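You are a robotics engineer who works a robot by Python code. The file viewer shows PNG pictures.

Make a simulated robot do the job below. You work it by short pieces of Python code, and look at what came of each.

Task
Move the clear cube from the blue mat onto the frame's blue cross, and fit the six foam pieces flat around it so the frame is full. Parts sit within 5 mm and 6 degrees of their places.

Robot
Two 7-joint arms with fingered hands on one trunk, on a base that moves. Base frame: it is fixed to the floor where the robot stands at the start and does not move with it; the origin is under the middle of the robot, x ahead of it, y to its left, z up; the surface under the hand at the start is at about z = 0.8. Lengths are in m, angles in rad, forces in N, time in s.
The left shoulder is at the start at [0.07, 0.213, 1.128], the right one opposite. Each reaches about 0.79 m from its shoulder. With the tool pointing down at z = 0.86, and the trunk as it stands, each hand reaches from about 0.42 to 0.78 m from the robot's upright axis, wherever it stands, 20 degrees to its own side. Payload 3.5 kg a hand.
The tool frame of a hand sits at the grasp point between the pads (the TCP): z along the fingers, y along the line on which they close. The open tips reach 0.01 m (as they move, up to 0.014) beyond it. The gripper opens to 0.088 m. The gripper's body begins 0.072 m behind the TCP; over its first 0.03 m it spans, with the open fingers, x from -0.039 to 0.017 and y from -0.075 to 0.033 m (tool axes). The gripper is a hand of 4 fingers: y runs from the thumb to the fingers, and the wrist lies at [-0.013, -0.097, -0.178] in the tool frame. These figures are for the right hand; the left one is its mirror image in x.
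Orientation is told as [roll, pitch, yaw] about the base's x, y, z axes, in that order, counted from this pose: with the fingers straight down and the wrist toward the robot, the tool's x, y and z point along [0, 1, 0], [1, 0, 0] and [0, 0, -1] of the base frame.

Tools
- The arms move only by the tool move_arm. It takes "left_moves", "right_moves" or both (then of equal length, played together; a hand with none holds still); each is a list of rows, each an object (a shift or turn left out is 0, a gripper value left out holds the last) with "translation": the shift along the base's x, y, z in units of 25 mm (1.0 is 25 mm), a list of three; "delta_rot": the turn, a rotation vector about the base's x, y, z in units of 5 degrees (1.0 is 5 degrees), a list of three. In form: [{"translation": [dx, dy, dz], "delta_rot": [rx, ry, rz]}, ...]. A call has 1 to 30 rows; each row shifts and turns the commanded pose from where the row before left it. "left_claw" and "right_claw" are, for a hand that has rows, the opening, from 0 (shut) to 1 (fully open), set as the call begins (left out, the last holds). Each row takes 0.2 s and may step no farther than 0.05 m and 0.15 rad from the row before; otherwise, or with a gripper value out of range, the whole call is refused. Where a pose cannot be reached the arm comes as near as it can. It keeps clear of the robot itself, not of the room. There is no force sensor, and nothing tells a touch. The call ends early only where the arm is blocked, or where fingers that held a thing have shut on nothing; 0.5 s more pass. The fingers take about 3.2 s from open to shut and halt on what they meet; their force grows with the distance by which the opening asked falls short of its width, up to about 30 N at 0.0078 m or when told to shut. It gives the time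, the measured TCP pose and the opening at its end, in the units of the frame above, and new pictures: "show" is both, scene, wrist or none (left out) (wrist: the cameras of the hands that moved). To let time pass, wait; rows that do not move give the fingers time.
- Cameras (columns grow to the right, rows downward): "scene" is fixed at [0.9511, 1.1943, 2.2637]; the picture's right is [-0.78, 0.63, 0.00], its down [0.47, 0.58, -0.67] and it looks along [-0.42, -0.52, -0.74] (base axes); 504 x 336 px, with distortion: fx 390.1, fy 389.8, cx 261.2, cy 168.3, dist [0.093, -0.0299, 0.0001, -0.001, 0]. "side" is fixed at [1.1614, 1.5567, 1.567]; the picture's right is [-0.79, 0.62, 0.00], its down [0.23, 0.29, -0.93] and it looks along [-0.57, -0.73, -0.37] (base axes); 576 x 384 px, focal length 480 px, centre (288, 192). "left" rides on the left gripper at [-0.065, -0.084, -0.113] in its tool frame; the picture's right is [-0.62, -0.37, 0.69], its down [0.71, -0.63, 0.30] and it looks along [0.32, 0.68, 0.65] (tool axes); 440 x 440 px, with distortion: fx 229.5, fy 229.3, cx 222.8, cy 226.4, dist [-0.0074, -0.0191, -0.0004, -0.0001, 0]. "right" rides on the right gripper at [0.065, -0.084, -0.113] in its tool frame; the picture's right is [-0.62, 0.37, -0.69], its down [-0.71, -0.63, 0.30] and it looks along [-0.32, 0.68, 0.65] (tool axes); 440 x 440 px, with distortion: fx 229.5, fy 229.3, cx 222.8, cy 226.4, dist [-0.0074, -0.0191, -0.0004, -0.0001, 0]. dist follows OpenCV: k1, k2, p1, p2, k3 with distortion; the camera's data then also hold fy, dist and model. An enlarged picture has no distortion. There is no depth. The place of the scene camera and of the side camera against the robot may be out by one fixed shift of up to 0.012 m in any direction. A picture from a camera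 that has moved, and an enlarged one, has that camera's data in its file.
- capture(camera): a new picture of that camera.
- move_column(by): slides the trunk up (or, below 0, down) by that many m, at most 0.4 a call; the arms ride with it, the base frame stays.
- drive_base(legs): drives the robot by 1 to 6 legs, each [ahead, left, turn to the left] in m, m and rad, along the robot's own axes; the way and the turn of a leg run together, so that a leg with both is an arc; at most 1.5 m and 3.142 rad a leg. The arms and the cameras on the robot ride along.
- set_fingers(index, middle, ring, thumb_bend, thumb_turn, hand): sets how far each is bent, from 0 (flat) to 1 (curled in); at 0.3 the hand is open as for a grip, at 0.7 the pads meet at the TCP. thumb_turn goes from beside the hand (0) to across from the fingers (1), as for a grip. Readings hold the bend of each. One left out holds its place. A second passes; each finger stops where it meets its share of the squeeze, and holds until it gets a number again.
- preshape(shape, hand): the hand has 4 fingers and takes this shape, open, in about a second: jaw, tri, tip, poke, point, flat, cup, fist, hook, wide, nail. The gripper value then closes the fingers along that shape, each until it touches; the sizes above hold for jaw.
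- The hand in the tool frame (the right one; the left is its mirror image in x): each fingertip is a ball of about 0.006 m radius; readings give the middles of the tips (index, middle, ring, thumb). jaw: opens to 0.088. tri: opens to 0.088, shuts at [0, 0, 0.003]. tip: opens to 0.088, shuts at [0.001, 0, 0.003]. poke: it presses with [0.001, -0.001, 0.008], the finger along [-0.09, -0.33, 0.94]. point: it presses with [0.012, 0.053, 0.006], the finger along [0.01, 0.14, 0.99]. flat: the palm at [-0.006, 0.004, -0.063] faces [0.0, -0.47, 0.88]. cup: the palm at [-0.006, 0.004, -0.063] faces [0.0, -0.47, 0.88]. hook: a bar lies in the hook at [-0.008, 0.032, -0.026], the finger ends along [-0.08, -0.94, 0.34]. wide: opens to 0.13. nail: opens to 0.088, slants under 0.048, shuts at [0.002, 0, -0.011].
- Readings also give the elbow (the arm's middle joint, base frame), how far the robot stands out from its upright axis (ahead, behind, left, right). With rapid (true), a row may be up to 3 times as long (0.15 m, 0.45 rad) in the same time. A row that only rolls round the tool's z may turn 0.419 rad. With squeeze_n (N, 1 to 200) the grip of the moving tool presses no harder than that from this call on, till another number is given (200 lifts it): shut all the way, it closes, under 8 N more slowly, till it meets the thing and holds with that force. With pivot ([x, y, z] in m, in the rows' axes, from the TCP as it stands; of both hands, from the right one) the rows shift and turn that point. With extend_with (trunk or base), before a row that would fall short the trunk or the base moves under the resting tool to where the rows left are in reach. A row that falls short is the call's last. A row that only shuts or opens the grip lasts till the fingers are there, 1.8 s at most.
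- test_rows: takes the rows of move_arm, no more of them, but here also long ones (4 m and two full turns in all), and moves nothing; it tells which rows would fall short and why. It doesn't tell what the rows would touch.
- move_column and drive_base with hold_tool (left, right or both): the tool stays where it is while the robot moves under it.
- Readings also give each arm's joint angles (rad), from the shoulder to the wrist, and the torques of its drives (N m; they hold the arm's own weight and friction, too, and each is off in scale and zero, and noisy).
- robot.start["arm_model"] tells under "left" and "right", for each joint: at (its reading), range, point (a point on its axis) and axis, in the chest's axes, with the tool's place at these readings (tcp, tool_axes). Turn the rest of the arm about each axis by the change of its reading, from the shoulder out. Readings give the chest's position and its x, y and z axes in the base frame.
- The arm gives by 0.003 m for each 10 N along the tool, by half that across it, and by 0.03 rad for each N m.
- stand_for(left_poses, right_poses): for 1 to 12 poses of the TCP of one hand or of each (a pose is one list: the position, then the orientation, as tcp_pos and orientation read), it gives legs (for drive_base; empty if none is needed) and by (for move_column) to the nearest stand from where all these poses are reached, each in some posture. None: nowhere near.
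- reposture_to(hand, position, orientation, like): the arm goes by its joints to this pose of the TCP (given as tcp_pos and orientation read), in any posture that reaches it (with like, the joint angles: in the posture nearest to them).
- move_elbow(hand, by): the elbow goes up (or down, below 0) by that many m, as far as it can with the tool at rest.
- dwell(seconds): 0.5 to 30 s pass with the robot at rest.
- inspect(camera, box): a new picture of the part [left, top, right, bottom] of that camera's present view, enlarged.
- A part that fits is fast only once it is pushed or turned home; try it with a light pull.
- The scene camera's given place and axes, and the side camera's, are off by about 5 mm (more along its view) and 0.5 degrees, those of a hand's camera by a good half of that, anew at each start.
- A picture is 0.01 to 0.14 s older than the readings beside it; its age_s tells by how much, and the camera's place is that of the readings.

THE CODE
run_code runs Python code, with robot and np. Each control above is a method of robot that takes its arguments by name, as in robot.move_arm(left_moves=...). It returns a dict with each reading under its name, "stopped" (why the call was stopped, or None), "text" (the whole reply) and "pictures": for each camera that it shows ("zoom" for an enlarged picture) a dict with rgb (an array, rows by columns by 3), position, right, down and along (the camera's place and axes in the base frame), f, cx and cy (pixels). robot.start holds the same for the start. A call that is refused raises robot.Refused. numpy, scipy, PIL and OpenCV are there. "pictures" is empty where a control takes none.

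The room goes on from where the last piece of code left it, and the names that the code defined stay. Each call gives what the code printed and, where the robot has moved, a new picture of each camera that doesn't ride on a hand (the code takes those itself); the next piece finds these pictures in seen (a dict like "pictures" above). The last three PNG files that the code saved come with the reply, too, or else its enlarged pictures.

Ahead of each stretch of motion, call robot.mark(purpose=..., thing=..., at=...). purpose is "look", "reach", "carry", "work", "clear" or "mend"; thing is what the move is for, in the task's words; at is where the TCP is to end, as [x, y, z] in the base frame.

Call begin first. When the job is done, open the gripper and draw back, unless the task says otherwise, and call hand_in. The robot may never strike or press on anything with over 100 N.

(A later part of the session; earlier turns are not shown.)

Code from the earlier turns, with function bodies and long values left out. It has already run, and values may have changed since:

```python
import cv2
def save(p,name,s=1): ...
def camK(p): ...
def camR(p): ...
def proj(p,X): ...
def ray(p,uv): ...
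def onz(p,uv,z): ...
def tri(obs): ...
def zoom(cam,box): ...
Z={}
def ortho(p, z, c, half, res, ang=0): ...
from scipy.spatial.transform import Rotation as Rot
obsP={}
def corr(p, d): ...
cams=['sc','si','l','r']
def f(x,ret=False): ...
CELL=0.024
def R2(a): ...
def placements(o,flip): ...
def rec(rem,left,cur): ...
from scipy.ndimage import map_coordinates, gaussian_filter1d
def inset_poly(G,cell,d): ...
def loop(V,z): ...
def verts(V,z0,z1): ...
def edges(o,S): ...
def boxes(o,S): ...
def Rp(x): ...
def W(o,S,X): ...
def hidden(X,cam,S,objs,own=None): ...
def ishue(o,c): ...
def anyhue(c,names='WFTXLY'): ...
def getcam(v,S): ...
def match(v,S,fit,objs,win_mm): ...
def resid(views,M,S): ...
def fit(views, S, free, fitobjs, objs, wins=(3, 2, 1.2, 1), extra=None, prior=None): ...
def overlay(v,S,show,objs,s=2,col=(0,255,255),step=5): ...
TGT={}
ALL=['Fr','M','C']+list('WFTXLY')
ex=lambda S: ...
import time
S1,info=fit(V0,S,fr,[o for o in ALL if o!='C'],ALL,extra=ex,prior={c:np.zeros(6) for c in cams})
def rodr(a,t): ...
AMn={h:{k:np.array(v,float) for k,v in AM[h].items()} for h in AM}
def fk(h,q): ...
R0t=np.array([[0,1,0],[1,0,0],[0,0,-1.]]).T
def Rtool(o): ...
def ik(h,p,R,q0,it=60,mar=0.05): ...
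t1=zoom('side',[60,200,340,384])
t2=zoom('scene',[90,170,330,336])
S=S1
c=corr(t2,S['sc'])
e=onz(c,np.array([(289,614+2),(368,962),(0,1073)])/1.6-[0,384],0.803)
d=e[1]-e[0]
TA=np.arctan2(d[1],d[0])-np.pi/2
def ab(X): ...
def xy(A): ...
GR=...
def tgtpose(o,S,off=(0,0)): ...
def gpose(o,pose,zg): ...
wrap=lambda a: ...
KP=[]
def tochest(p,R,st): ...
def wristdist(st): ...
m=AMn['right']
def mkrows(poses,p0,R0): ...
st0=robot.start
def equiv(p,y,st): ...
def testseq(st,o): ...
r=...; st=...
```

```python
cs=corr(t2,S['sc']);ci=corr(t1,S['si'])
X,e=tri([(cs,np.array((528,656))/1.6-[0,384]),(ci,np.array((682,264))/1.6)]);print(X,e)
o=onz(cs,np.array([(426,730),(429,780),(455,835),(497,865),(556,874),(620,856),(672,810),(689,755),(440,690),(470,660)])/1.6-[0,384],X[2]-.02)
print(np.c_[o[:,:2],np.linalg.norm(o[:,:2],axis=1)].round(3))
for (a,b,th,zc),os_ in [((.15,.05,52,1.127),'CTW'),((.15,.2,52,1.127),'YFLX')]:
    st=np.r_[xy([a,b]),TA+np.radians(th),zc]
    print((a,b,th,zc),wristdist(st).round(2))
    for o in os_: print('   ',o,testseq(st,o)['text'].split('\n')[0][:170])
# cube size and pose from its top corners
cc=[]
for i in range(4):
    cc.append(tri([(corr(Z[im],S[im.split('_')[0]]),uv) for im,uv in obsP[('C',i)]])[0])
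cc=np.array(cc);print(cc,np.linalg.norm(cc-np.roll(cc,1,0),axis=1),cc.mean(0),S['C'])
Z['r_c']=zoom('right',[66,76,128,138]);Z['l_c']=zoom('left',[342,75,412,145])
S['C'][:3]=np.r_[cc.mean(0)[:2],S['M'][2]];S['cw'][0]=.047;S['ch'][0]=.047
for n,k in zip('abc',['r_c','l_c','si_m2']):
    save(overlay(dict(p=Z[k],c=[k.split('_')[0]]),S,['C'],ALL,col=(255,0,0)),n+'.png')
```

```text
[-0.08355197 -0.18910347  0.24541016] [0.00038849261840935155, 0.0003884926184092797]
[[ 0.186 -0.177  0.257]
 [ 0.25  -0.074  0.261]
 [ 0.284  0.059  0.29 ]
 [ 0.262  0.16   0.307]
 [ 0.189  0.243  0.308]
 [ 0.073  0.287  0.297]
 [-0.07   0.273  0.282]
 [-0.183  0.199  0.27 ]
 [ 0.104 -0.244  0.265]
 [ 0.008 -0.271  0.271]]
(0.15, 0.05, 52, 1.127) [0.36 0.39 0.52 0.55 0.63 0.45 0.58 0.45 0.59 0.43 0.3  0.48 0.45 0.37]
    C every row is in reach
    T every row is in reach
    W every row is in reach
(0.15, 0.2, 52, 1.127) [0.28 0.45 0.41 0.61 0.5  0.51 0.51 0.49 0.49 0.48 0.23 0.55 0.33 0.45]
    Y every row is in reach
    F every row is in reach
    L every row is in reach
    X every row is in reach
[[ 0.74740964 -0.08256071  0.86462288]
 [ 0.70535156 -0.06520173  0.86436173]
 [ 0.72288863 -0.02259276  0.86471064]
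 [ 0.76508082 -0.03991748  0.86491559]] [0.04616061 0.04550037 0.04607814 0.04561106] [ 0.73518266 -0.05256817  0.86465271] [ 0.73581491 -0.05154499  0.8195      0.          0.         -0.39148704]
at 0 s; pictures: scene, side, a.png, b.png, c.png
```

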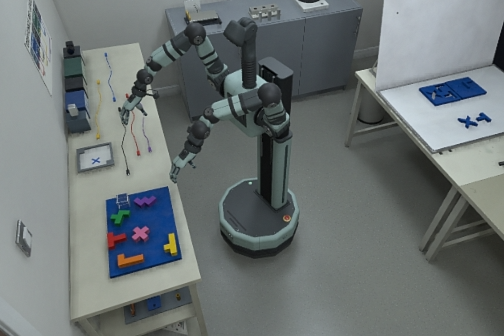

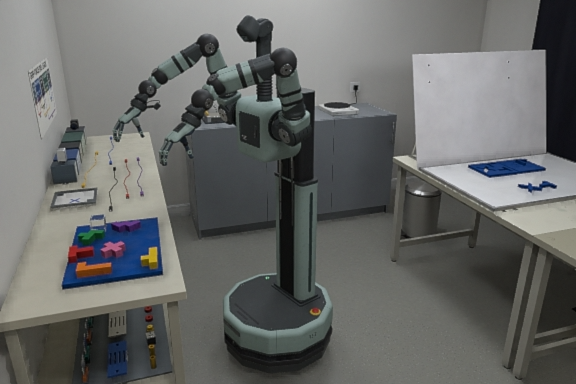

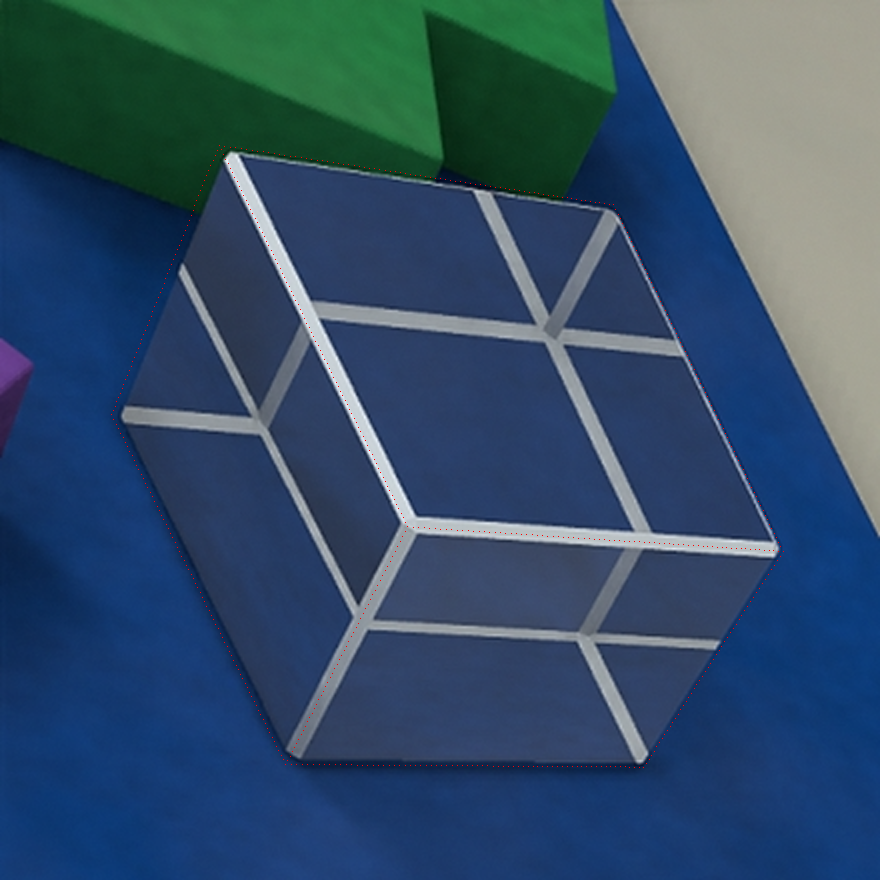

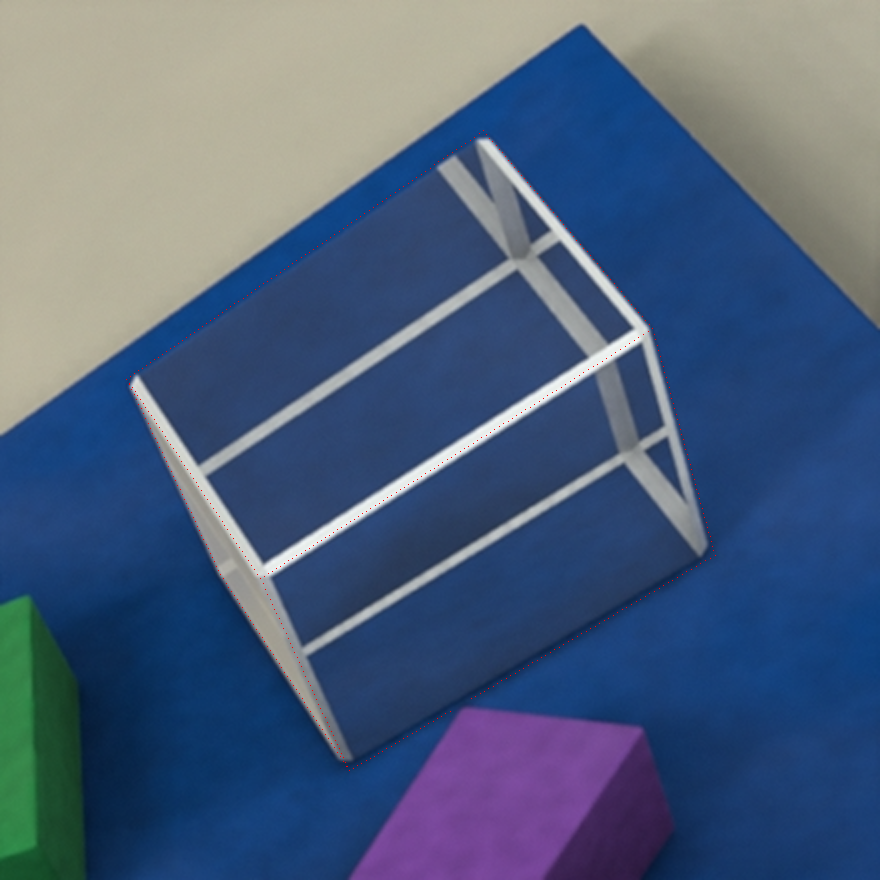

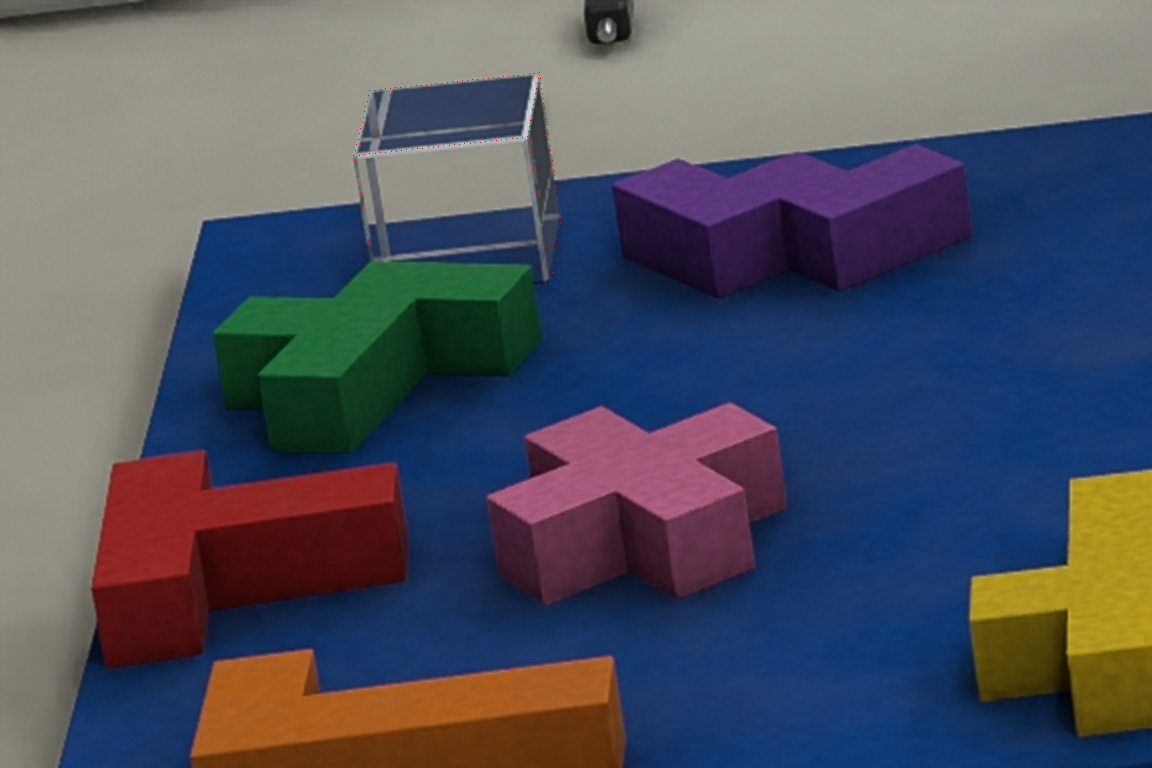

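```python
def leg_to(cur,goal):
    th=wrap(goal[2]-cur[2]); d=(np.array(goal[:2])-cur[:2])@R2(cur[2])
    if abs(th)>1e-3: d=np.linalg.solve(np.array([[np.sin(th),-(1-np.cos(th))],[1-np.cos(th),np.sin(th)]])/th,d)
    return [float(d[0]),float(d[1]),float(th)]
goal=np.r_[xy([.15,.05]),TA+np.radians(52)]
robot.mark(purpose='reach',thing='clear cube',at=[float(v) for v in S['C'][:3]+[0,0,.035]])
r=robot.drive_base(legs=[leg_to(np.zeros(3),goal)]);print(goal);print(r['text'])
last=r
R1=robot.capture(camera='right');print(R1['text'],R1.keys());R1=R1['pictures']['right']
save(overlay(dict(p=R1,c=['r']),S,ALL,ALL),'a.png')
```

```text
[ 0.1578834  -0.0085341   0.53182002]
t: 2.4
left_tcp_pos: [0.5167, 0.4274, 1.0945]
left_orientation: [-0.001, 0.004, 0.546]
left_gripper_width: 0.0875
left_shape: jaw
left_bend: [0.3, 0.3, 0.3, 0.3, 0.97]
left_fingertips: [[-0.005, 0.0491, 0.0017], [0.0098, 0.05, 0.0037], [0.023, 0.0499, -0.0004], [-0.0005, -0.0498, 0.0012]]
left_joint angles: [2.793, 0.356, 0.49, 1.871, 0.63, -0.3, -0.213]
left_joint torques: [14.6, -2.09, 2.93, -5.24, -0.15, 0.42, 0.07]
left_elbow: [0.1626, 0.3492, 1.3811]
right_tcp_pos: [0.7348, 0.0352, 1.0661]
right_orientation: [-0.001, 0.003, 0.545]
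right_gripper_width: 0.0878
right_shape: jaw
right_bend: [0.3, 0.3, 0.3, 0.3, 0.97]
right_fingertips: [[0.0052, 0.049, 0.0019], [-0.009, 0.0498, 0.0032], [-0.0234, 0.0496, -0.0003], [-0.0001, -0.0499, 0.0013]]
right_joint angles: [2.854, -0.075, -0.34, 1.981, -0.326, -0.251, -0.066]
right_joint torques: [10.39, -0.4, -1.15, -4.56, -0.09, 0.49, -0.05]
right_elbow: [0.4181, -0.0817, 1.4025]
trunk travel left (down, up): [-0.691, 0.149]
robot x, y, heading: [0.1594, -0.0092, 0.543]
stands out: [0.596, 0.265, 0.372, 0.317]
chest position: [0.1609, -0.0041, 1.1281]
chest axes: [[0.8541, 0.5202, -0.0036], [-0.5202, 0.8541, -0.0001], [0.003, 0.0019, 1.0]]
taken dict_keys(['stopped', 'text', 'taken', 'pictures'])
at 2 s; pictures: scene, side, a.png
```

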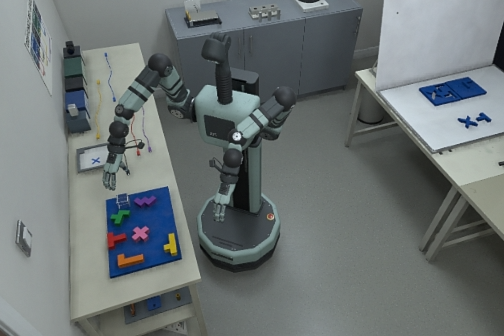

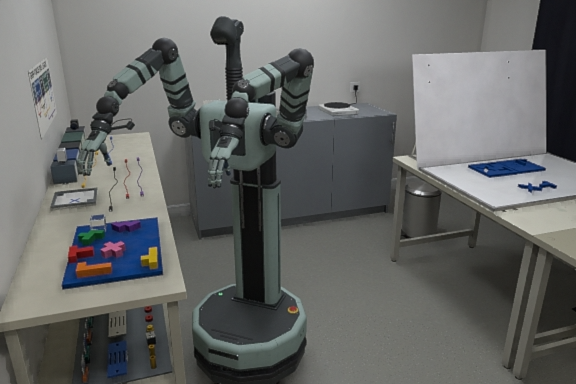

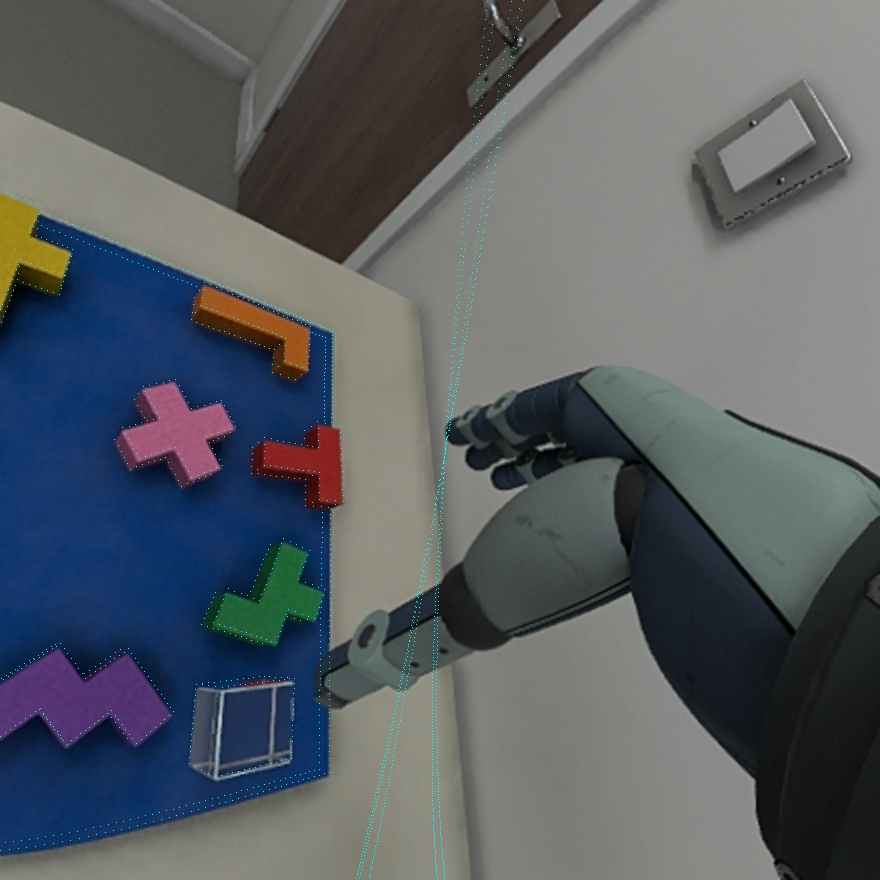

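```python
lib2=r'''
_boxes=boxes if '_boxes' not in globals() else _boxes
_edges=edges if '_edges' not in globals() else _edges
_match=match if '_match' not in globals() else _match
def boxes(o,S):
    if o=='M': return [((-.14,-.2,-.015),(.14,.2,0))]
    return _boxes(o,S)
CE=[];CN=[]
for ax in range(3):
    for s1 in(-1,1):
        for s2 in(-1,1):
            CE.append((np.eye(3)[ax],s1*np.eye(3)[(ax+1)%3],s2*np.eye(3)[(ax+2)%3]))
CE=np.array(CE)
def edges(o,S):
    if o=='Fr': return _edges(o,S)[:24]
    if o=='C':
        w=S['cw'][0]/2;c=S['cc'][0];m=(CE[:,1]+CE[:,2])*(w-c/2)+[0,0,w]
        return np.stack([m-CE[:,0]*(w-2*c),m+CE[:,0]*(w-2*c)],1)
    return _edges(o,S)
def match_cube(v,S,objs,win_mm):
    p=getcam(v,S); im=v['p']['rgb'].astype('f4'); H,Wd=im.shape[:2]
    E=W('C',S,edges('C',S));R=Rp(S['C']);c=S['cc'][0];out=[]
    if ((E[:,0]-p['position'])@p['along']).min()<0.02: return []
    dist=np.linalg.norm(S['C'][:3]-p['position']);w=float(np.clip(win_mm*1e-3*p['f']/dist,2.0,40))
    for i,(A,B) in enumerate(E):
        n=R@(CE[i,1]+CE[i,2])/2**.5;d=p['position']-(A+B)/2;ax=R@CE[i,0];d-=ax*(ax@d);d/=np.linalg.norm(d)
        if n@d<.3: continue
        a,b=proj(p,[A,B]);l=np.linalg.norm(a-b)
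        if l<10 or l>2e4: continue
        k=int(min(l/4,100));t=(np.arange(k)+.5)/k;X=A+(B-A)*t[:,None];uv=proj(p,X)
        T=(b-a)/l;Nn=np.array([-T[1],T[0]]);dl=R@(CE[i,1]-CE[i,2])*c/2
        hw=max(abs((np.diff(proj(p,[(A+B)/2-dl,(A+B)/2+dl]),axis=0)@Nn)[0])/2,1.)
        m=w+hw+5
        ok=(uv[:,0]>m)&(uv[:,0]<Wd-m)&(uv[:,1]>m)&(uv[:,1]<H-m)&~hidden(X,p['position'],S,[o for o in objs if o!='C'])
        if v.get('mask') is not None: ok&=~v['mask'](X,p)
        if not ok.any(): continue
        t,uv=t[ok],uv[ok];s=np.arange(-m,m+.01,.5)
        Q=uv[:,None,None,:]+s[None,:,None,None]*Nn+np.array([-1.5,-.5,.5,1.5])[None,None,:,None]*T-.5
        pr=np.stack([map_coordinates(im[...,ch],[Q[...,1],Q[...,0]],order=1,mode='nearest').mean(2) for ch in range(3)],-1)
        G=gaussian_filter1d(pr,1.6,axis=1,order=1)*2;sh=int(round(hw*2))
        Ga,Gb=np.roll(G,sh,1),np.roll(G,-sh,1)
        dot=-(Ga*Gb).sum(2)
        g=np.sqrt(np.abs(dot) if hw>2.5 else np.maximum(dot,0)*(Ga.sum(2)>0))
        sc=g*np.exp(-.5*(s/w)**2)*(np.abs(s)<=w);k=np.clip(sc.argmax(1),2,len(s)-3);r=np.arange(len(k))
        k=k+np.argmax(np.c_[g[r,k-1],g[r,k],g[r,k+1]],1)-1
        g0,g1,g2=g[r,k-1],g[r,k],g[r,k+1];ok=(g1>4)&(g1>=g0)&(g1>=g2)
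        off=s[k]+.25*(g0-g2)/np.minimum(g0-2*g1+g2,-1e-6)
        sig=np.hypot(0.25*np.sqrt(1+(12/np.maximum(g1,1))**2),0.0001*p['f']/dist)
        if ok.any(): out.append(dict(o='C',ei=np.full(ok.sum(),i),t=t[ok],F=(uv+off[:,None]*Nn)[ok],N=np.tile(Nn,(ok.sum(),1)),sig=sig[ok]))
    if not out: return []
    return [dict(o='C',mm=dist/p['f']*1e3,**{k:np.concatenate([m[k] for m in out]) for k in('ei','t','F','N','sig')})]
def match(v,S,fit,objs,win):
    out=_match(v,S,[o for o in fit if o!='C'],objs,win)
    if 'C' in fit and 'C' not in v.get('skip',()): out+=match_cube(v,S,objs,win)
    return out
def handmask(rd):
    p=np.array(rd['right_tcp_pos']);R=Rtool(rd['right_orientation']);tips=np.array(rd['right_fingertips'])
    caps=[];tb=np.array([-.002,-.02,-.07]);mid=tips[3]+(tb-tips[3])*.5
    caps+=[(tips[3],mid,.0105),(mid,tb,.015)]
    for t,x in zip(tips[:3],(.008,-.011,-.03)):
        k=np.array([x,.024,-.07]);m=(t+k)/2+[0,.012+max(0,.05-t[1])*.3,0]
        caps+=[(t,m,.009),(m,k,.011)]
    wr=np.array([-.013,-.097,-.178])
    caps+=[(np.array([-.011,.005,-.088]),np.array([-.013,-.055,-.122]),.029),(np.array([-.013,-.06,-.13]),wr,.038),(wr,(np.array(rd['right_elbow'])-p)@R,.042)]
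    C=[];Rr=[]
    for a,b,r in caps:
        n=int(np.linalg.norm(b-a)/r*2)+2
        C+=list(p+(a+(b-a)*np.linspace(0,1,n)[:,None])@R.T);Rr+=[r]*n
    C=np.array(C);Rr=np.array(Rr)
    def mask(X,cam):
        D=cam['position']-X;L=np.linalg.norm(D,axis=1);D/=L[:,None]
        V=C[None]-X[:,None];t=np.clip((V*D[:,None]).sum(2),0,L[:,None])
        return (np.linalg.norm(V-t[...,None]*D[:,None],axis=2)<Rr).any(1)
    return mask
FULL={'scene':robot.start['pictures']['scene'],'side':robot.start['pictures']['side']}
CK={'scene':'sc','side':'si','right':'r','left':'l'}
def zoom_on(cam,full,X,S,pad=4):
    H,Wd=full['rgb'].shape[:2];c=corr(full,S[CK[cam]])
    X=np.array(X);dd=X-c['position'];ok=dd@c['along']/np.linalg.norm(dd,axis=1)>.5
    if not ok.any(): return None
    uv=proj(c,X[ok]);lo=np.maximum(uv.min(0)-pad,0);hi=np.minimum(uv.max(0)+pad,[Wd,H])
    if (hi-lo).min()<8: return None
    sc=max((hi-lo)[0]/Wd,(hi-lo)[1]/H,1/6);sz=np.array([Wd,H])*sc
    lo=np.clip((lo+hi-sz)/2,0,[Wd,H]-sz)
    return zoom(cam,np.r_[lo,lo+sz])
NS=globals().get('NS',0)
def pts_of(o,S): return W(o,S,edges(o,S)).reshape(-1,3)
def look(S,rd,hand=(),fixed=()):
    # hand / fixed: lists of point sets or object names to zoom on
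    global NS;NS+=1;key='n%d'%NS;S[key]=np.zeros(6);mk=handmask(rd);V=[]
    full=robot.capture(camera='right')['pictures']['right']
    for X in hand:
        z=zoom_on('right',full,pts_of(X,S) if isinstance(X,str) else X,S,6)
        if z is not None: V.append(dict(p=z,c=['r',key],mask=mk,name='r'))
    for X in fixed:
        for cam in('scene','side'):
            z=zoom_on(cam,FULL[cam],pts_of(X,S) if isinstance(X,str) else X,S,2)
            V.append(dict(p=z,c=[CK[cam]],mask=mk,name=cam))
    return V,key,full
'''
exec(lib2);S['cc']=np.array([.0012])
V1,k1,full1=look(S,last,hand=list('CWFTXLY')+['M'])
S['n0']=np.zeros(6);mk0=handmask(robot.start)
V0=[dict(p=Z[k],c=[k.split('_')[0]]+(['n0'] if k[0]=='r' else []),name=k,mask=mk0) for k in Z]
NP=[.0006]*3+[.0015]*3
fr={o:[.01,.01,.01,0,0,.1] for o in ALL}
fr.update(sc=.009,si=.009,l=[.003]*3+[.005]*3,r=[.003]*3+[.005]*3,n0=NP,ins=.001,h=.002,fgap=.002,fout=.002,fh=.002,cw=.002)
fr[k1]=NP
ex=lambda S:np.r_[[(S[o][2]-S['M'][2])/5e-5 for o in 'WFTXLYC']]
ZERO=lambda S:{k:np.zeros(6) for k in S if k in cams or (k[0]=='n' and k[1:].isdigit())}
t=time.time();S1,info=fit(V0+V1,S,fr,ALL,ALL,extra=ex,prior=ZERO(S))
def rep(S1,info,fr):
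    print('n',info['n'],'med',round(info['med'],2),'inl',round(info['inl'],2))
    for k in fr: print(k,(S1[k]*1e3).round(2),(info['sd'][k]*1e3).round(2))
rep(S1,info,fr);print(time.time()-t)
save(overlay(V1[0],S1,ALL,ALL,col=(255,0,0)),'a.png')
```

```text
n 13899 med 0.49 inl 0.94
Fr [ 712.96 -425.61  811.29    0.      0.   -342.56] [1.8  1.45 1.73 0.   0.   2.21]
M [ 733.42  107.52  818.05    0.      0.   -379.32] [1.2  1.47 1.73 0.   0.   2.15]
C [ 735.94  -53.64  818.07    0.      0.   -394.45] [1.31 1.47 1.73 0.   0.   2.2 ]
W [  660.39     3.79   818.15     0.       0.   -1308.86] [1.26 1.38 1.73 0.   0.   2.17]
F [  783.64    12.26   818.09     0.       0.   -2290.46] [1.25 1.53 1.73 0.   0.   2.18]
T [  851.52   106.24   818.17     0.       0.   -1905.98] [1.2  1.63 1.73 0.   0.   2.24]
X [755.71 148.68 818.22   0.     0.   187.55] [1.18 1.5  1.73 0.   0.   2.2 ]
L [  848.69   232.82   818.3      0.       0.   -3533.91] [1.18 1.63 1.73 0.   0.   2.22]
Y [  682.49   277.89   818.21     0.       0.   -3551.32] [1.19 1.4  1.73 0.   0.   2.18]
sc [-5.13  5.35  9.53 13.68  3.12 -5.74] [2.8  1.53 1.56 0.28 1.48 1.61]
si [ 4.7   4.76  4.77  2.06  2.98 -0.44] [3.58 1.68 1.34 0.14 2.   0.81]
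l [-2.36 -4.02  4.25 -6.24  2.59 -1.66] [1.49 1.24 1.46 1.5  0.7  1.42]
r [ 1.11  2.61 -2.63 -1.74  0.45 -1.08] [1.49 1.42 1.51 1.77 1.23 1.7 ]
n0 [-0.21  0.51  0.   -0.24  0.53 -0.51] [0.49 0.52 0.5  1.05 1.05 1.04]
ins [0.56] [0.]
h [23.7] [0.02]
fgap [0.41] [0.04]
fout [12.26] [0.04]
fh [8.28] [0.06]
cw [47.07] [0.02]
n1 [ 0.25 -0.41 -0.11  0.09 -0.49  0.41] [0.49 0.52 0.5  1.05 1.05 1.04]
17.586808443069458
at 2 s; pictures: a.png
```

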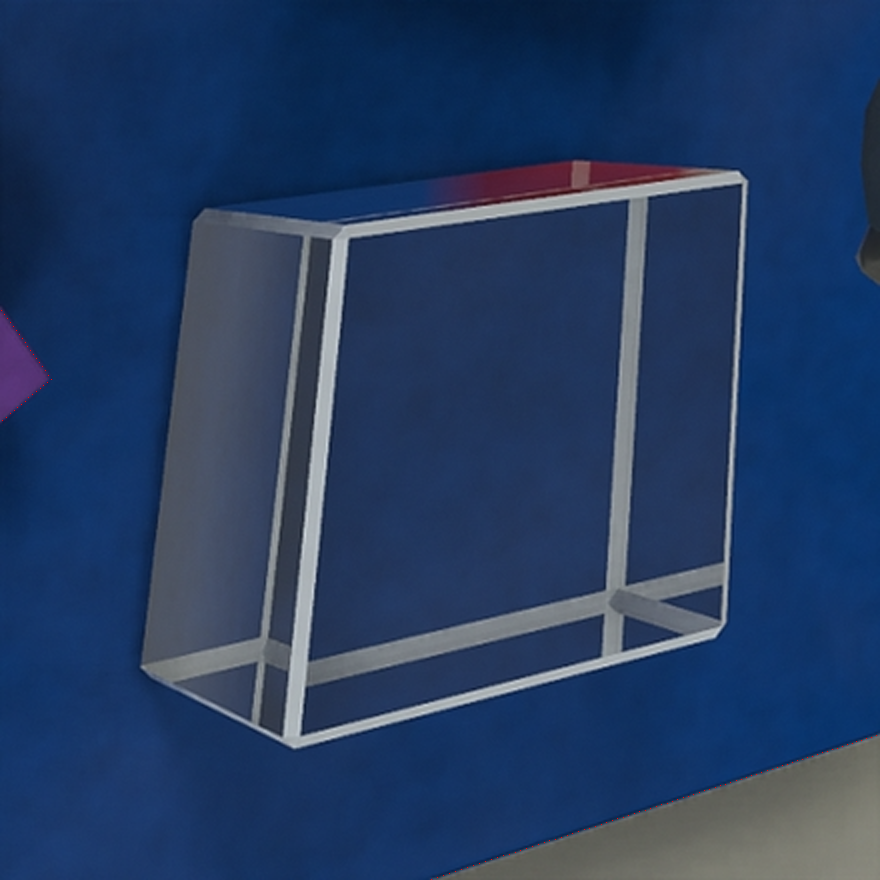

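```python
lib3=r'''
from scipy.interpolate import BSpline
def topose(p,R,yref=0.):
    z=R[:,2];ax=np.cross([0,0,1.],z);s=np.linalg.norm(ax);t=ax/s*np.arctan2(s,z[2]) if s>1e-12 else np.zeros(3)
    Q=Rot.from_rotvec(t).as_matrix().T@R
    return np.r_[p,t[:2],yref+wrap(np.arctan2(Q[1,0],Q[0,0])-yref)]
def readpose(rd,yref=None):
    return topose(np.array(rd['right_tcp_pos']),Rtool(rd['right_orientation'])@R0t.T,CMD[5] if yref is None else yref)
def path(wps,v=.04,w=.135,ramp=(.45,.8),end=(.7,.4,.15),nmin=2):
    Pn=np.array([CMD]+[np.array(x,float) for x in wps]);k=min(2,len(Pn)-1)
    kn=np.r_[[0]*k,np.linspace(0,1,len(Pn)-k+1),[1]*k]
    Q=BSpline(kn,Pn,k)(np.linspace(0,1,600));D=np.diff(Q,axis=0)
    s=np.r_[0,np.cumsum(np.maximum(np.linalg.norm(D[:,:3],axis=1)/v,np.linalg.norm(D[:,3:],axis=1)/w)+1e-12)]
    for n in range(nmin,200):
        pr=np.ones(n)
        for i,x in enumerate(ramp[:n]): pr[i]=min(pr[i],x)
        for i,x in enumerate(end[::-1][:n]): pr[-1-i]=min(pr[-1-i],x)
        if pr.sum()>=s[-1]: break
    u=np.cumsum(pr)/pr.sum()*s[-1]
    return np.array([np.interp(u,s,Q[:,j]) for j in range(6)]).T
def rows_of(Q): return mkrows([(q[:3],Rp(q)) for q in Q],CMD[:3],Rp(CMD))
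LOG=globals().get('LOG',[])
def go(Q,claw=None,test=True,**kw):
    global CMD,last
    rows=rows_of(Q)
    if test:
        t=robot.test_rows(right_moves=rows)['text']
        if 'every row is in reach' not in t: raise RuntimeError(t)
    if claw is not None: kw['right_claw']=float(claw)
    r=robot.move_arm(right_moves=rows,**kw);CMD=np.array(Q[-1]);last=r;LOG.append((CMD.copy(),r))
    print('rows',len(rows),'t',r['t'],'stopped',r['stopped'],'read-cmd',((readpose(r)-CMD)*1e3).round(1),'w',r['right_gripper_width'],'elbow',r['right_elbow'],'q',r['right_joint angles'])
    if r['stopped']: print(r['text']); raise RuntimeError('stopped')
    return r
def mark(purpose,thing,q): robot.mark(purpose=purpose,thing=thing,at=[float(x) for x in q[:3]])
def up(q,d): q=np.array(q,float);q[2]+=d;return q
def overlay(v,S,show,objs,s=2,col=(0,255,255),step=5):
    p=getcam(v,S); im=cv2.resize(v['p']['rgb'],None,fx=s,fy=s,interpolation=cv2.INTER_CUBIC)
    for o in show:
        E=W(o,S,edges(o,S))
        if ((E[:,0]-p['position'])@p['along']).min()<0.02: continue
        for i,(A,B) in enumerate(E):
            if o=='C' and (Rp(S[o])@(CE[i,1]+CE[i,2]))@(p['position']-A)<0: continue
            n=int(np.clip(np.linalg.norm(np.diff(proj(p,[A,B]),axis=0))*s/step,2,400))
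            X=A+(B-A)*np.linspace(0,1,n)[:,None]
            X=X[~hidden(X,p['position'],S,[k for k in objs if not(k==o=='C')],o)]
            if len(X) and v.get('mask'): X=X[~v['mask'](X,p)]
            if len(X):
                for u in proj(p,X)*s:
                    if 0<=u[0]<im.shape[1] and 0<=u[1]<im.shape[0]: im[int(u[1]),int(u[0])]=(255,0,0) if o in('C','Fr') else col
    return im
'''
exec(lib3)
S=S1
for k,v in dict(ins=.00052,h=.0239,fgap=.00045,fout=.0122,fh=.0082,cw=.047).items(): S[k]=np.array([v])
CMD=np.zeros(6);CMD=readpose(last)
GR['C']=((0,.029),0,.047)
def gp(o,pose,zg):
    p,y=gpose(o,pose,zg);return np.r_[p,0,0,wrap(y-TA-np.radians(45))+TA+np.radians(45)]
g=gp('C',S['C'],.037)
mark('reach','clear cube',g)
go(path([up(g,.11),up(g,.04)]),claw=.76)
print(last['right_fingertips'],last['right_bend'])
V2,k2,full2=look(S,last,hand=list('CWFTX')+['M'],fixed=[np.r_[pts_of('C',S),[CMD[:3]]]])
fr={o:[.01,.01,.01,0,0,.1] for o in ALL}
fr.update(sc=.009,si=.009,l=[.003]*3+[.005]*3,r=[.003]*3+[.005]*3,n0=NP,n1=NP);fr[k2]=NP
S1,info=fit(V0+V1+V2,S,fr,ALL,ALL,extra=ex,prior=ZERO(S));rep(S1,info,fr)
save(overlay(dict(p=full2,c=['r',k2],mask=V2[0]['mask']),S1,ALL[1:],ALL),'a.png');save(overlay(V2[0],S1,ALL[1:],ALL),'b.png');save(overlay(V2[-1],S1,ALL[1:],ALL),'c.png')
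```

```text
rows 10 t 5.4 stopped None read-cmd [-2.  -1.8  0.8  0.2  3.2  4.5] w 0.0677 elbow [0.487, -0.0034, 1.3251] q [2.417, -0.169, -0.237, 2.115, 0.218, 0.077, 0.895]
[[0.0053, 0.0393, 0.0026], [-0.0096, 0.039, 0.0028], [-0.022, 0.0406, -0.0004], [0.0005, -0.0401, 0.0034]] [0.4, 0.4, 0.39, 0.39, 0.99]
n 16619 med 0.54 inl 0.93
Fr [ 713.69 -426.15  811.39    0.      0.   -342.63] [1.1  0.86 1.73 0.   0.   1.71]
M [ 734.13  107.08  818.05    0.      0.   -379.1 ] [0.84 0.86 1.73 0.   0.   1.64]
C [ 736.63  -54.07  818.18    0.      0.   -394.75] [0.84 0.86 1.73 0.   0.   1.69]
W [  661.02     3.36   818.09     0.       0.   -1308.48] [0.83 0.84 1.73 0.   0.   1.67]
F [  784.3     11.86   818.04     0.       0.   -2290.26] [0.83 0.89 1.73 0.   0.   1.67]
T [  852.12   105.79   818.17     0.       0.   -1906.2 ] [0.84 0.94 1.73 0.   0.   1.71]
X [756.32 148.27 818.2    0.     0.   187.05] [0.86 0.87 1.73 0.   0.   1.71]
L [  849.33   232.4    818.28     0.       0.   -3534.  ] [0.9  0.93 1.73 0.   0.   1.75]
Y [  683.09   277.39   818.19     0.       0.   -3551.34] [0.93 0.84 1.73 0.   0.   1.68]
sc [-5.35  4.85  9.51 13.42  2.82 -5.71] [2.1  1.48 1.52 0.24 1.14 1.23]
si [ 4.33  4.38  5.11  1.8   2.67 -0.26] [2.7  1.67 1.28 0.12 1.53 0.63]
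l [-2.21 -4.62  4.54 -6.06  2.33 -2.17] [1.36 0.95 1.3  1.15 0.55 1.08]
r [ 1.79  2.74 -2.19 -2.41 -0.09 -1.11] [1.35 0.96 1.3  1.4  1.01 1.35]
n0 [-0.19  0.24 -0.01  0.29  0.91 -0.45] [0.44 0.36 0.44 0.88 0.89 0.86]
n1 [ 0.25 -0.37 -0.14  0.56 -0.06  0.32] [0.46 0.51 0.47 0.87 0.89 0.86]
n2 [ 0.01  0.24  0.06 -1.07 -0.86  0.03] [0.46 0.48 0.47 0.89 0.94 0.86]
at 5 s; pictures: scene, side, a.png, b.png, c.png
```

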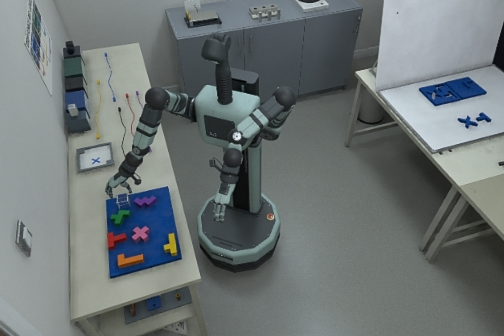

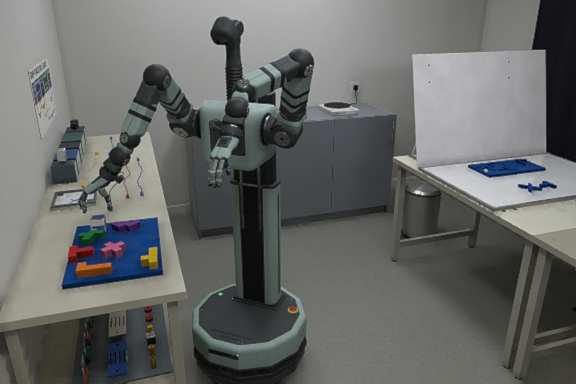

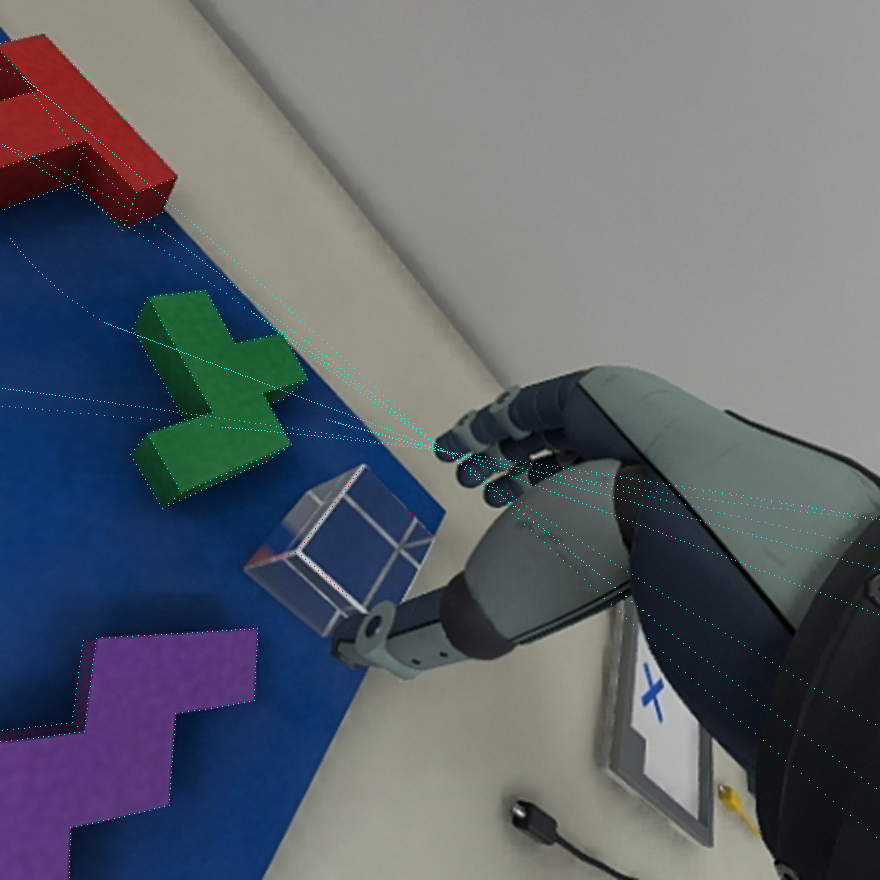

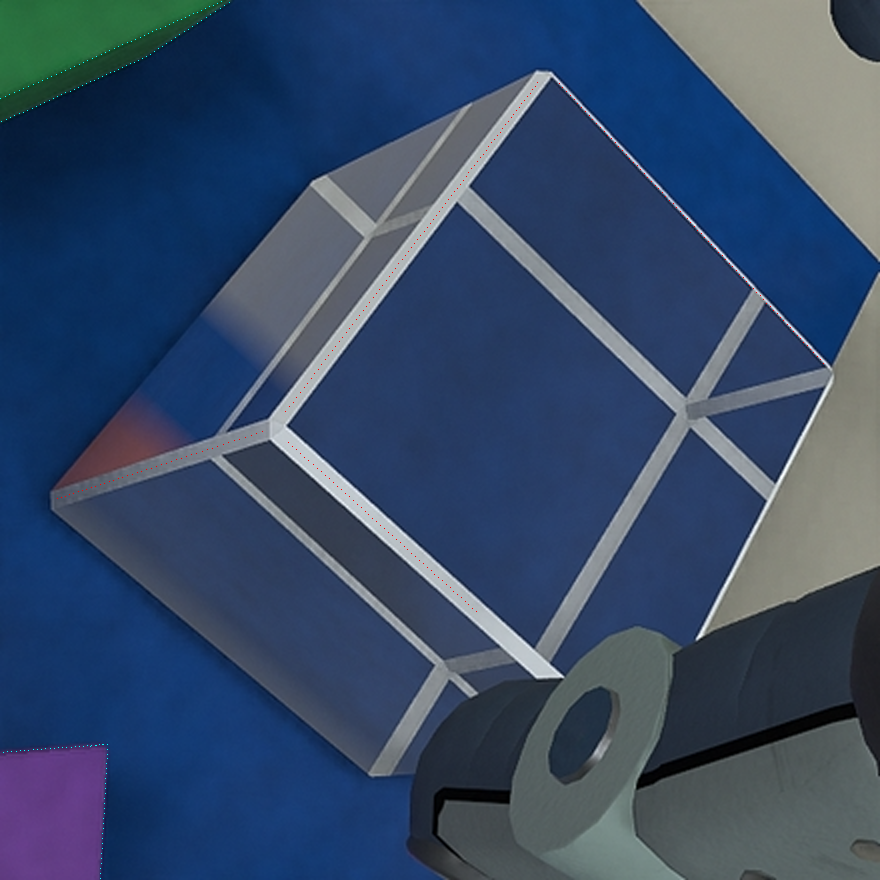

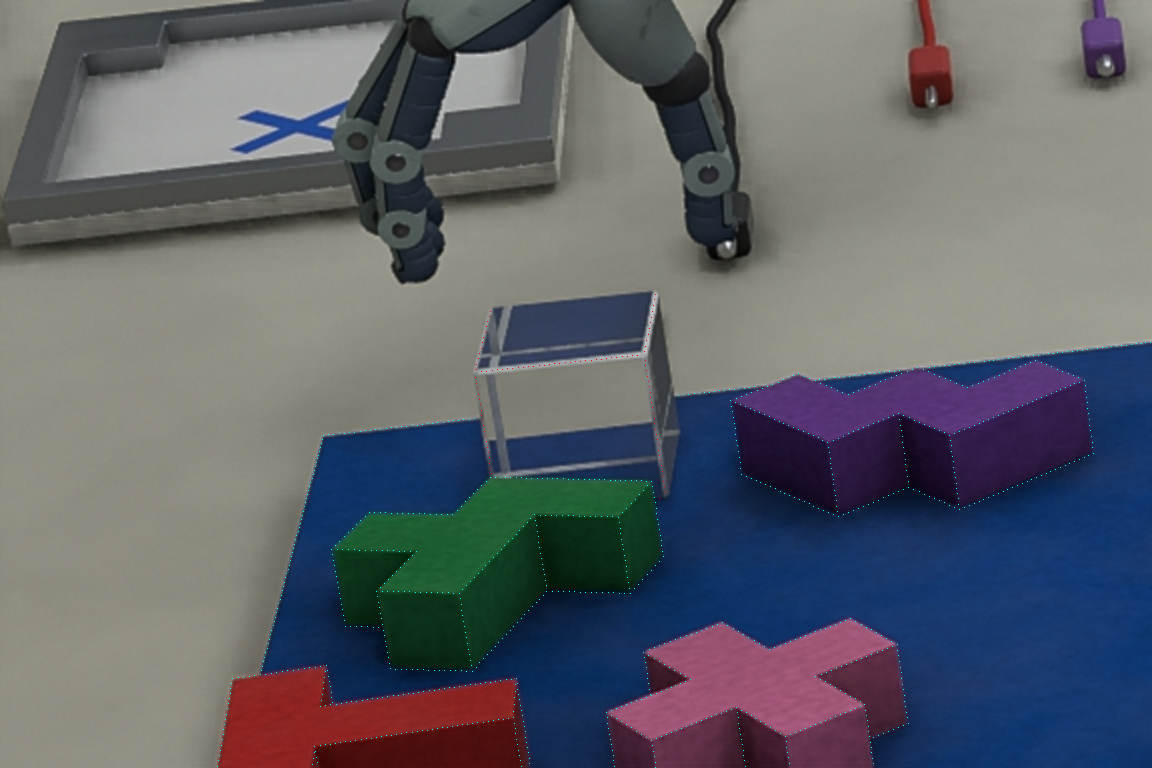

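```python
def tipsW(rd): return np.array(rd['right_tcp_pos'])+np.array(rd['right_fingertips'])@Rtool(rd['right_orientation']).T
def draw_tips(im,v,S,rd,s=2):
    p=getcam(v,S)
    for T in tipsW(rd):
        d=T-p['position'];d/=np.linalg.norm(d);u=np.cross(d,[0,0,1.]);u/=np.linalg.norm(u);w=np.cross(d,u)
        a=np.linspace(0,2*np.pi,40)[:,None]
        for q in proj(p,T+.006*(np.cos(a)*u+np.sin(a)*w))*s:
            if 0<=q[0]<im.shape[1] and 0<=q[1]<im.shape[0]: im[int(q[1]),int(q[0])]=(255,255,0)
    return im
def crop(v,S,X,half,size=500,show=(),objs=(),rd=None):
    p=getcam(v,S);c=proj(p,X)[0];hp=half*p['f']/np.linalg.norm(X-p['position']);s=size/2/hp
    M=np.array([[s,0,size/2-s*c[0]+.5*s-.5],[0,s,size/2-s*c[1]+.5*s-.5]])
    q=dict(v['p']);q['rgb']=cv2.warpAffine(q['rgb'],M,(size,size),flags=cv2.INTER_CUBIC)
    q['f']*=s;q['cx']=(q['cx']-c[0])*s+size/2;q['cy']=(q['cy']-c[1])*s+size/2
    if 'fy' in q: q['fy']*=s
    v2=dict(v,p=q);im=overlay(v2,S,show,objs,s=1)
    return draw_tips(im,v2,S,rd,1) if rd else im
S=S1
T=tipsW(last)
save(np.vstack([np.hstack([crop(v,S,T[i],.02,400,rd=last) for i in(0,3)]) for v in V2[-2:]]),'a.png')
z=zoom_on('right',full2,T,S,20);v=dict(p=z,c=['r'])
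save(draw_tips(overlay(v,S,[],[]),v,S,last),'b.png')
print(last['text'])
```

```text
t: 5.4
left_tcp_pos: [0.5156, 0.4265, 1.0955]
left_orientation: [-0.001, 0.002, 0.548]
left_gripper_width: 0.0875
left_shape: jaw
left_bend: [0.3, 0.3, 0.3, 0.3, 0.97]
left_fingertips: [[-0.005, 0.0491, 0.0017], [0.0098, 0.05, 0.0037], [0.023, 0.0499, -0.0004], [-0.0005, -0.0498, 0.0012]]
left_joint angles: [2.796, 0.356, 0.49, 1.873, 0.63, -0.3, -0.213]
left_joint torques: [13.65, -2.16, 2.74, -5.5, -0.19, 0.38, 0.04]
left_elbow: [0.1613, 0.3511, 1.3831]
right_tcp_pos: [0.7359, -0.0508, 0.8959]
right_orientation: [-0.001, 0.003, -0.39]
right_gripper_width: 0.0677
right_shape: jaw
right_bend: [0.4, 0.4, 0.39, 0.39, 0.99]
right_fingertips: [[0.0053, 0.0393, 0.0026], [-0.0096, 0.039, 0.0028], [-0.022, 0.0406, -0.0004], [0.0005, -0.0401, 0.0034]]
right_joint angles: [2.417, -0.169, -0.237, 2.115, 0.218, 0.077, 0.895]
right_joint torques: [11.73, -0.36, -2.2, -2.39, 0.71, 0.27, 0.01]
right_elbow: [0.487, -0.0034, 1.3251]
right joints allow a turn about the tool's z of: [3.491, -4.189]
trunk travel left (down, up): [-0.691, 0.149]
robot x, y, heading: [0.1595, -0.0092, 0.543]
stands out: [0.595, 0.265, 0.373, 0.401]
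chest position: [0.16, -0.0041, 1.1256]
chest axes: [[0.8541, 0.5202, -0.0029], [-0.5202, 0.8541, -0.0002], [0.0023, 0.0017, 1.0]]
at 5 s; pictures: a.png, b.png
```

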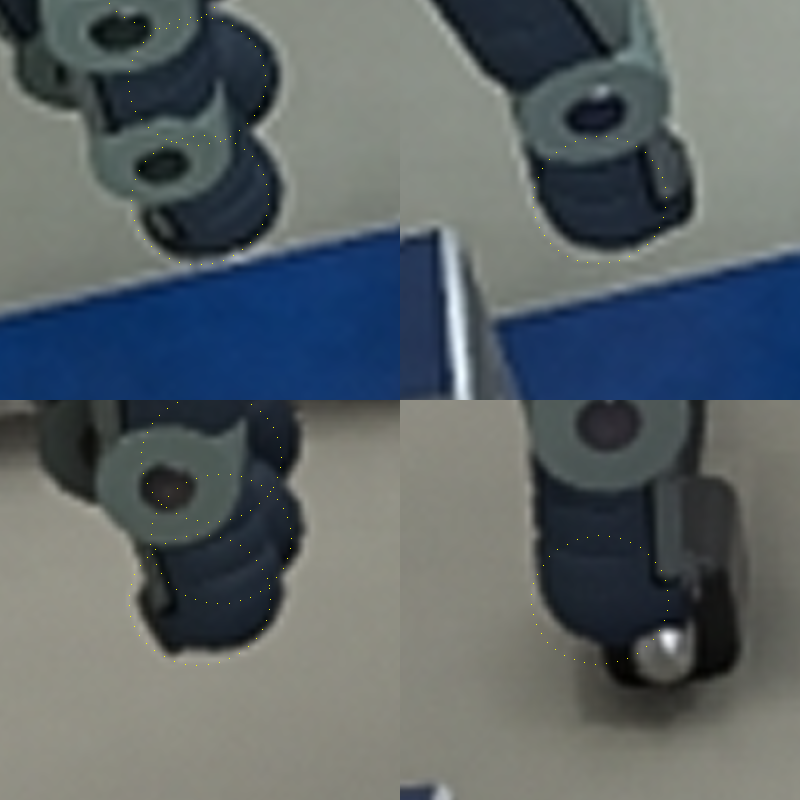

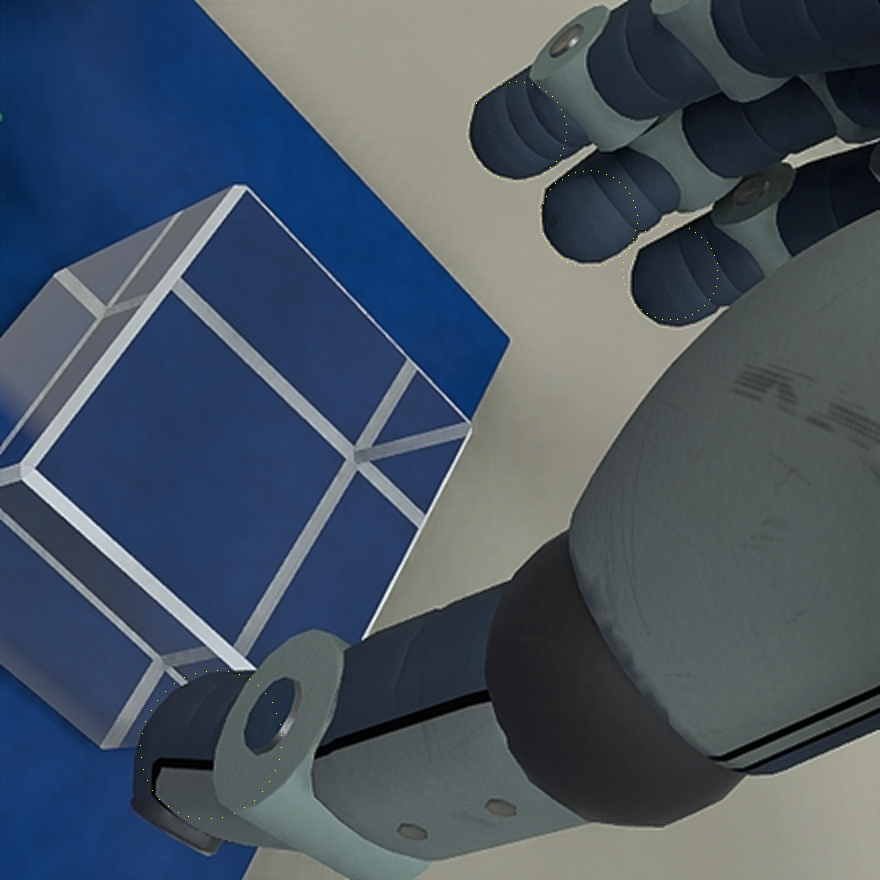

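```python
g=gp('C',S['C'],.036)
off=CMD-readpose(last)
go(path([g+off],v=.02))
print(((readpose(last)-g)*1e3).round(1))
go(np.array([CMD]),claw=0,squeeze_n=10,test=False)
print(last['right_fingertips'],last['right_bend'])
V3,k3,full3=look(S,last,hand=list('CWF')+['M'],fixed=[np.r_[pts_of('C',S),[CMD[:3]]]])
fr={'C':[.005]*3+[.05]*3,k3:NP}
S1,info=fit(V3,S,fr,ALL,ALL);rep(S1,info,fr);print('cube moved',((S1['C']-S['C'])*1e3).round(1))
save(overlay(V3[0],S1,['C'],ALL),'b.png');save(overlay(V3[-1],S1,ALL[1:],ALL),'c.png')
```

```text
rows 5 t 6.8 stopped None read-cmd [ 0.3 -1.6  1.1 -2.   3.   2.2] w 0.0677 elbow [0.5142, 0.007, 1.2966] q [2.279, -0.157, -0.227, 2.063, 0.25, 0.15, 0.955]
[ 2.2  0.2  0.3 -2.2 -0.1 -2.2]
rows 1 t 8.7 stopped None read-cmd [ 0.4 -1.6  1.2 -0.2  2.2  2.2] w 0.0409 elbow [0.5142, 0.007, 1.2966] q [2.279, -0.157, -0.227, 2.063, 0.25, 0.15, 0.955]
[[0.005, 0.0252, 0.003], [-0.0091, 0.0252, 0.0026], [-0.0222, 0.0253, 0.0001], [0.0007, -0.0296, 0.0026]] [0.53, 0.53, 0.53, 0.5, 1.0]
n 2299 med 0.51 inl 0.91
C [ 733.57  -52.56  818.2     1.87    2.31 -424.04] [0.11 0.13 0.13 3.12 2.1  1.7 ]
n3 [-0.25  0.47  0.96 -2.52 -1.93  0.22] [0.1  0.08 0.05 0.46 0.7  0.37]
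cube moved [ -3.1   1.5   0.    1.9   2.3 -29.3]
at 9 s; pictures: scene, side, b.png, c.png
```

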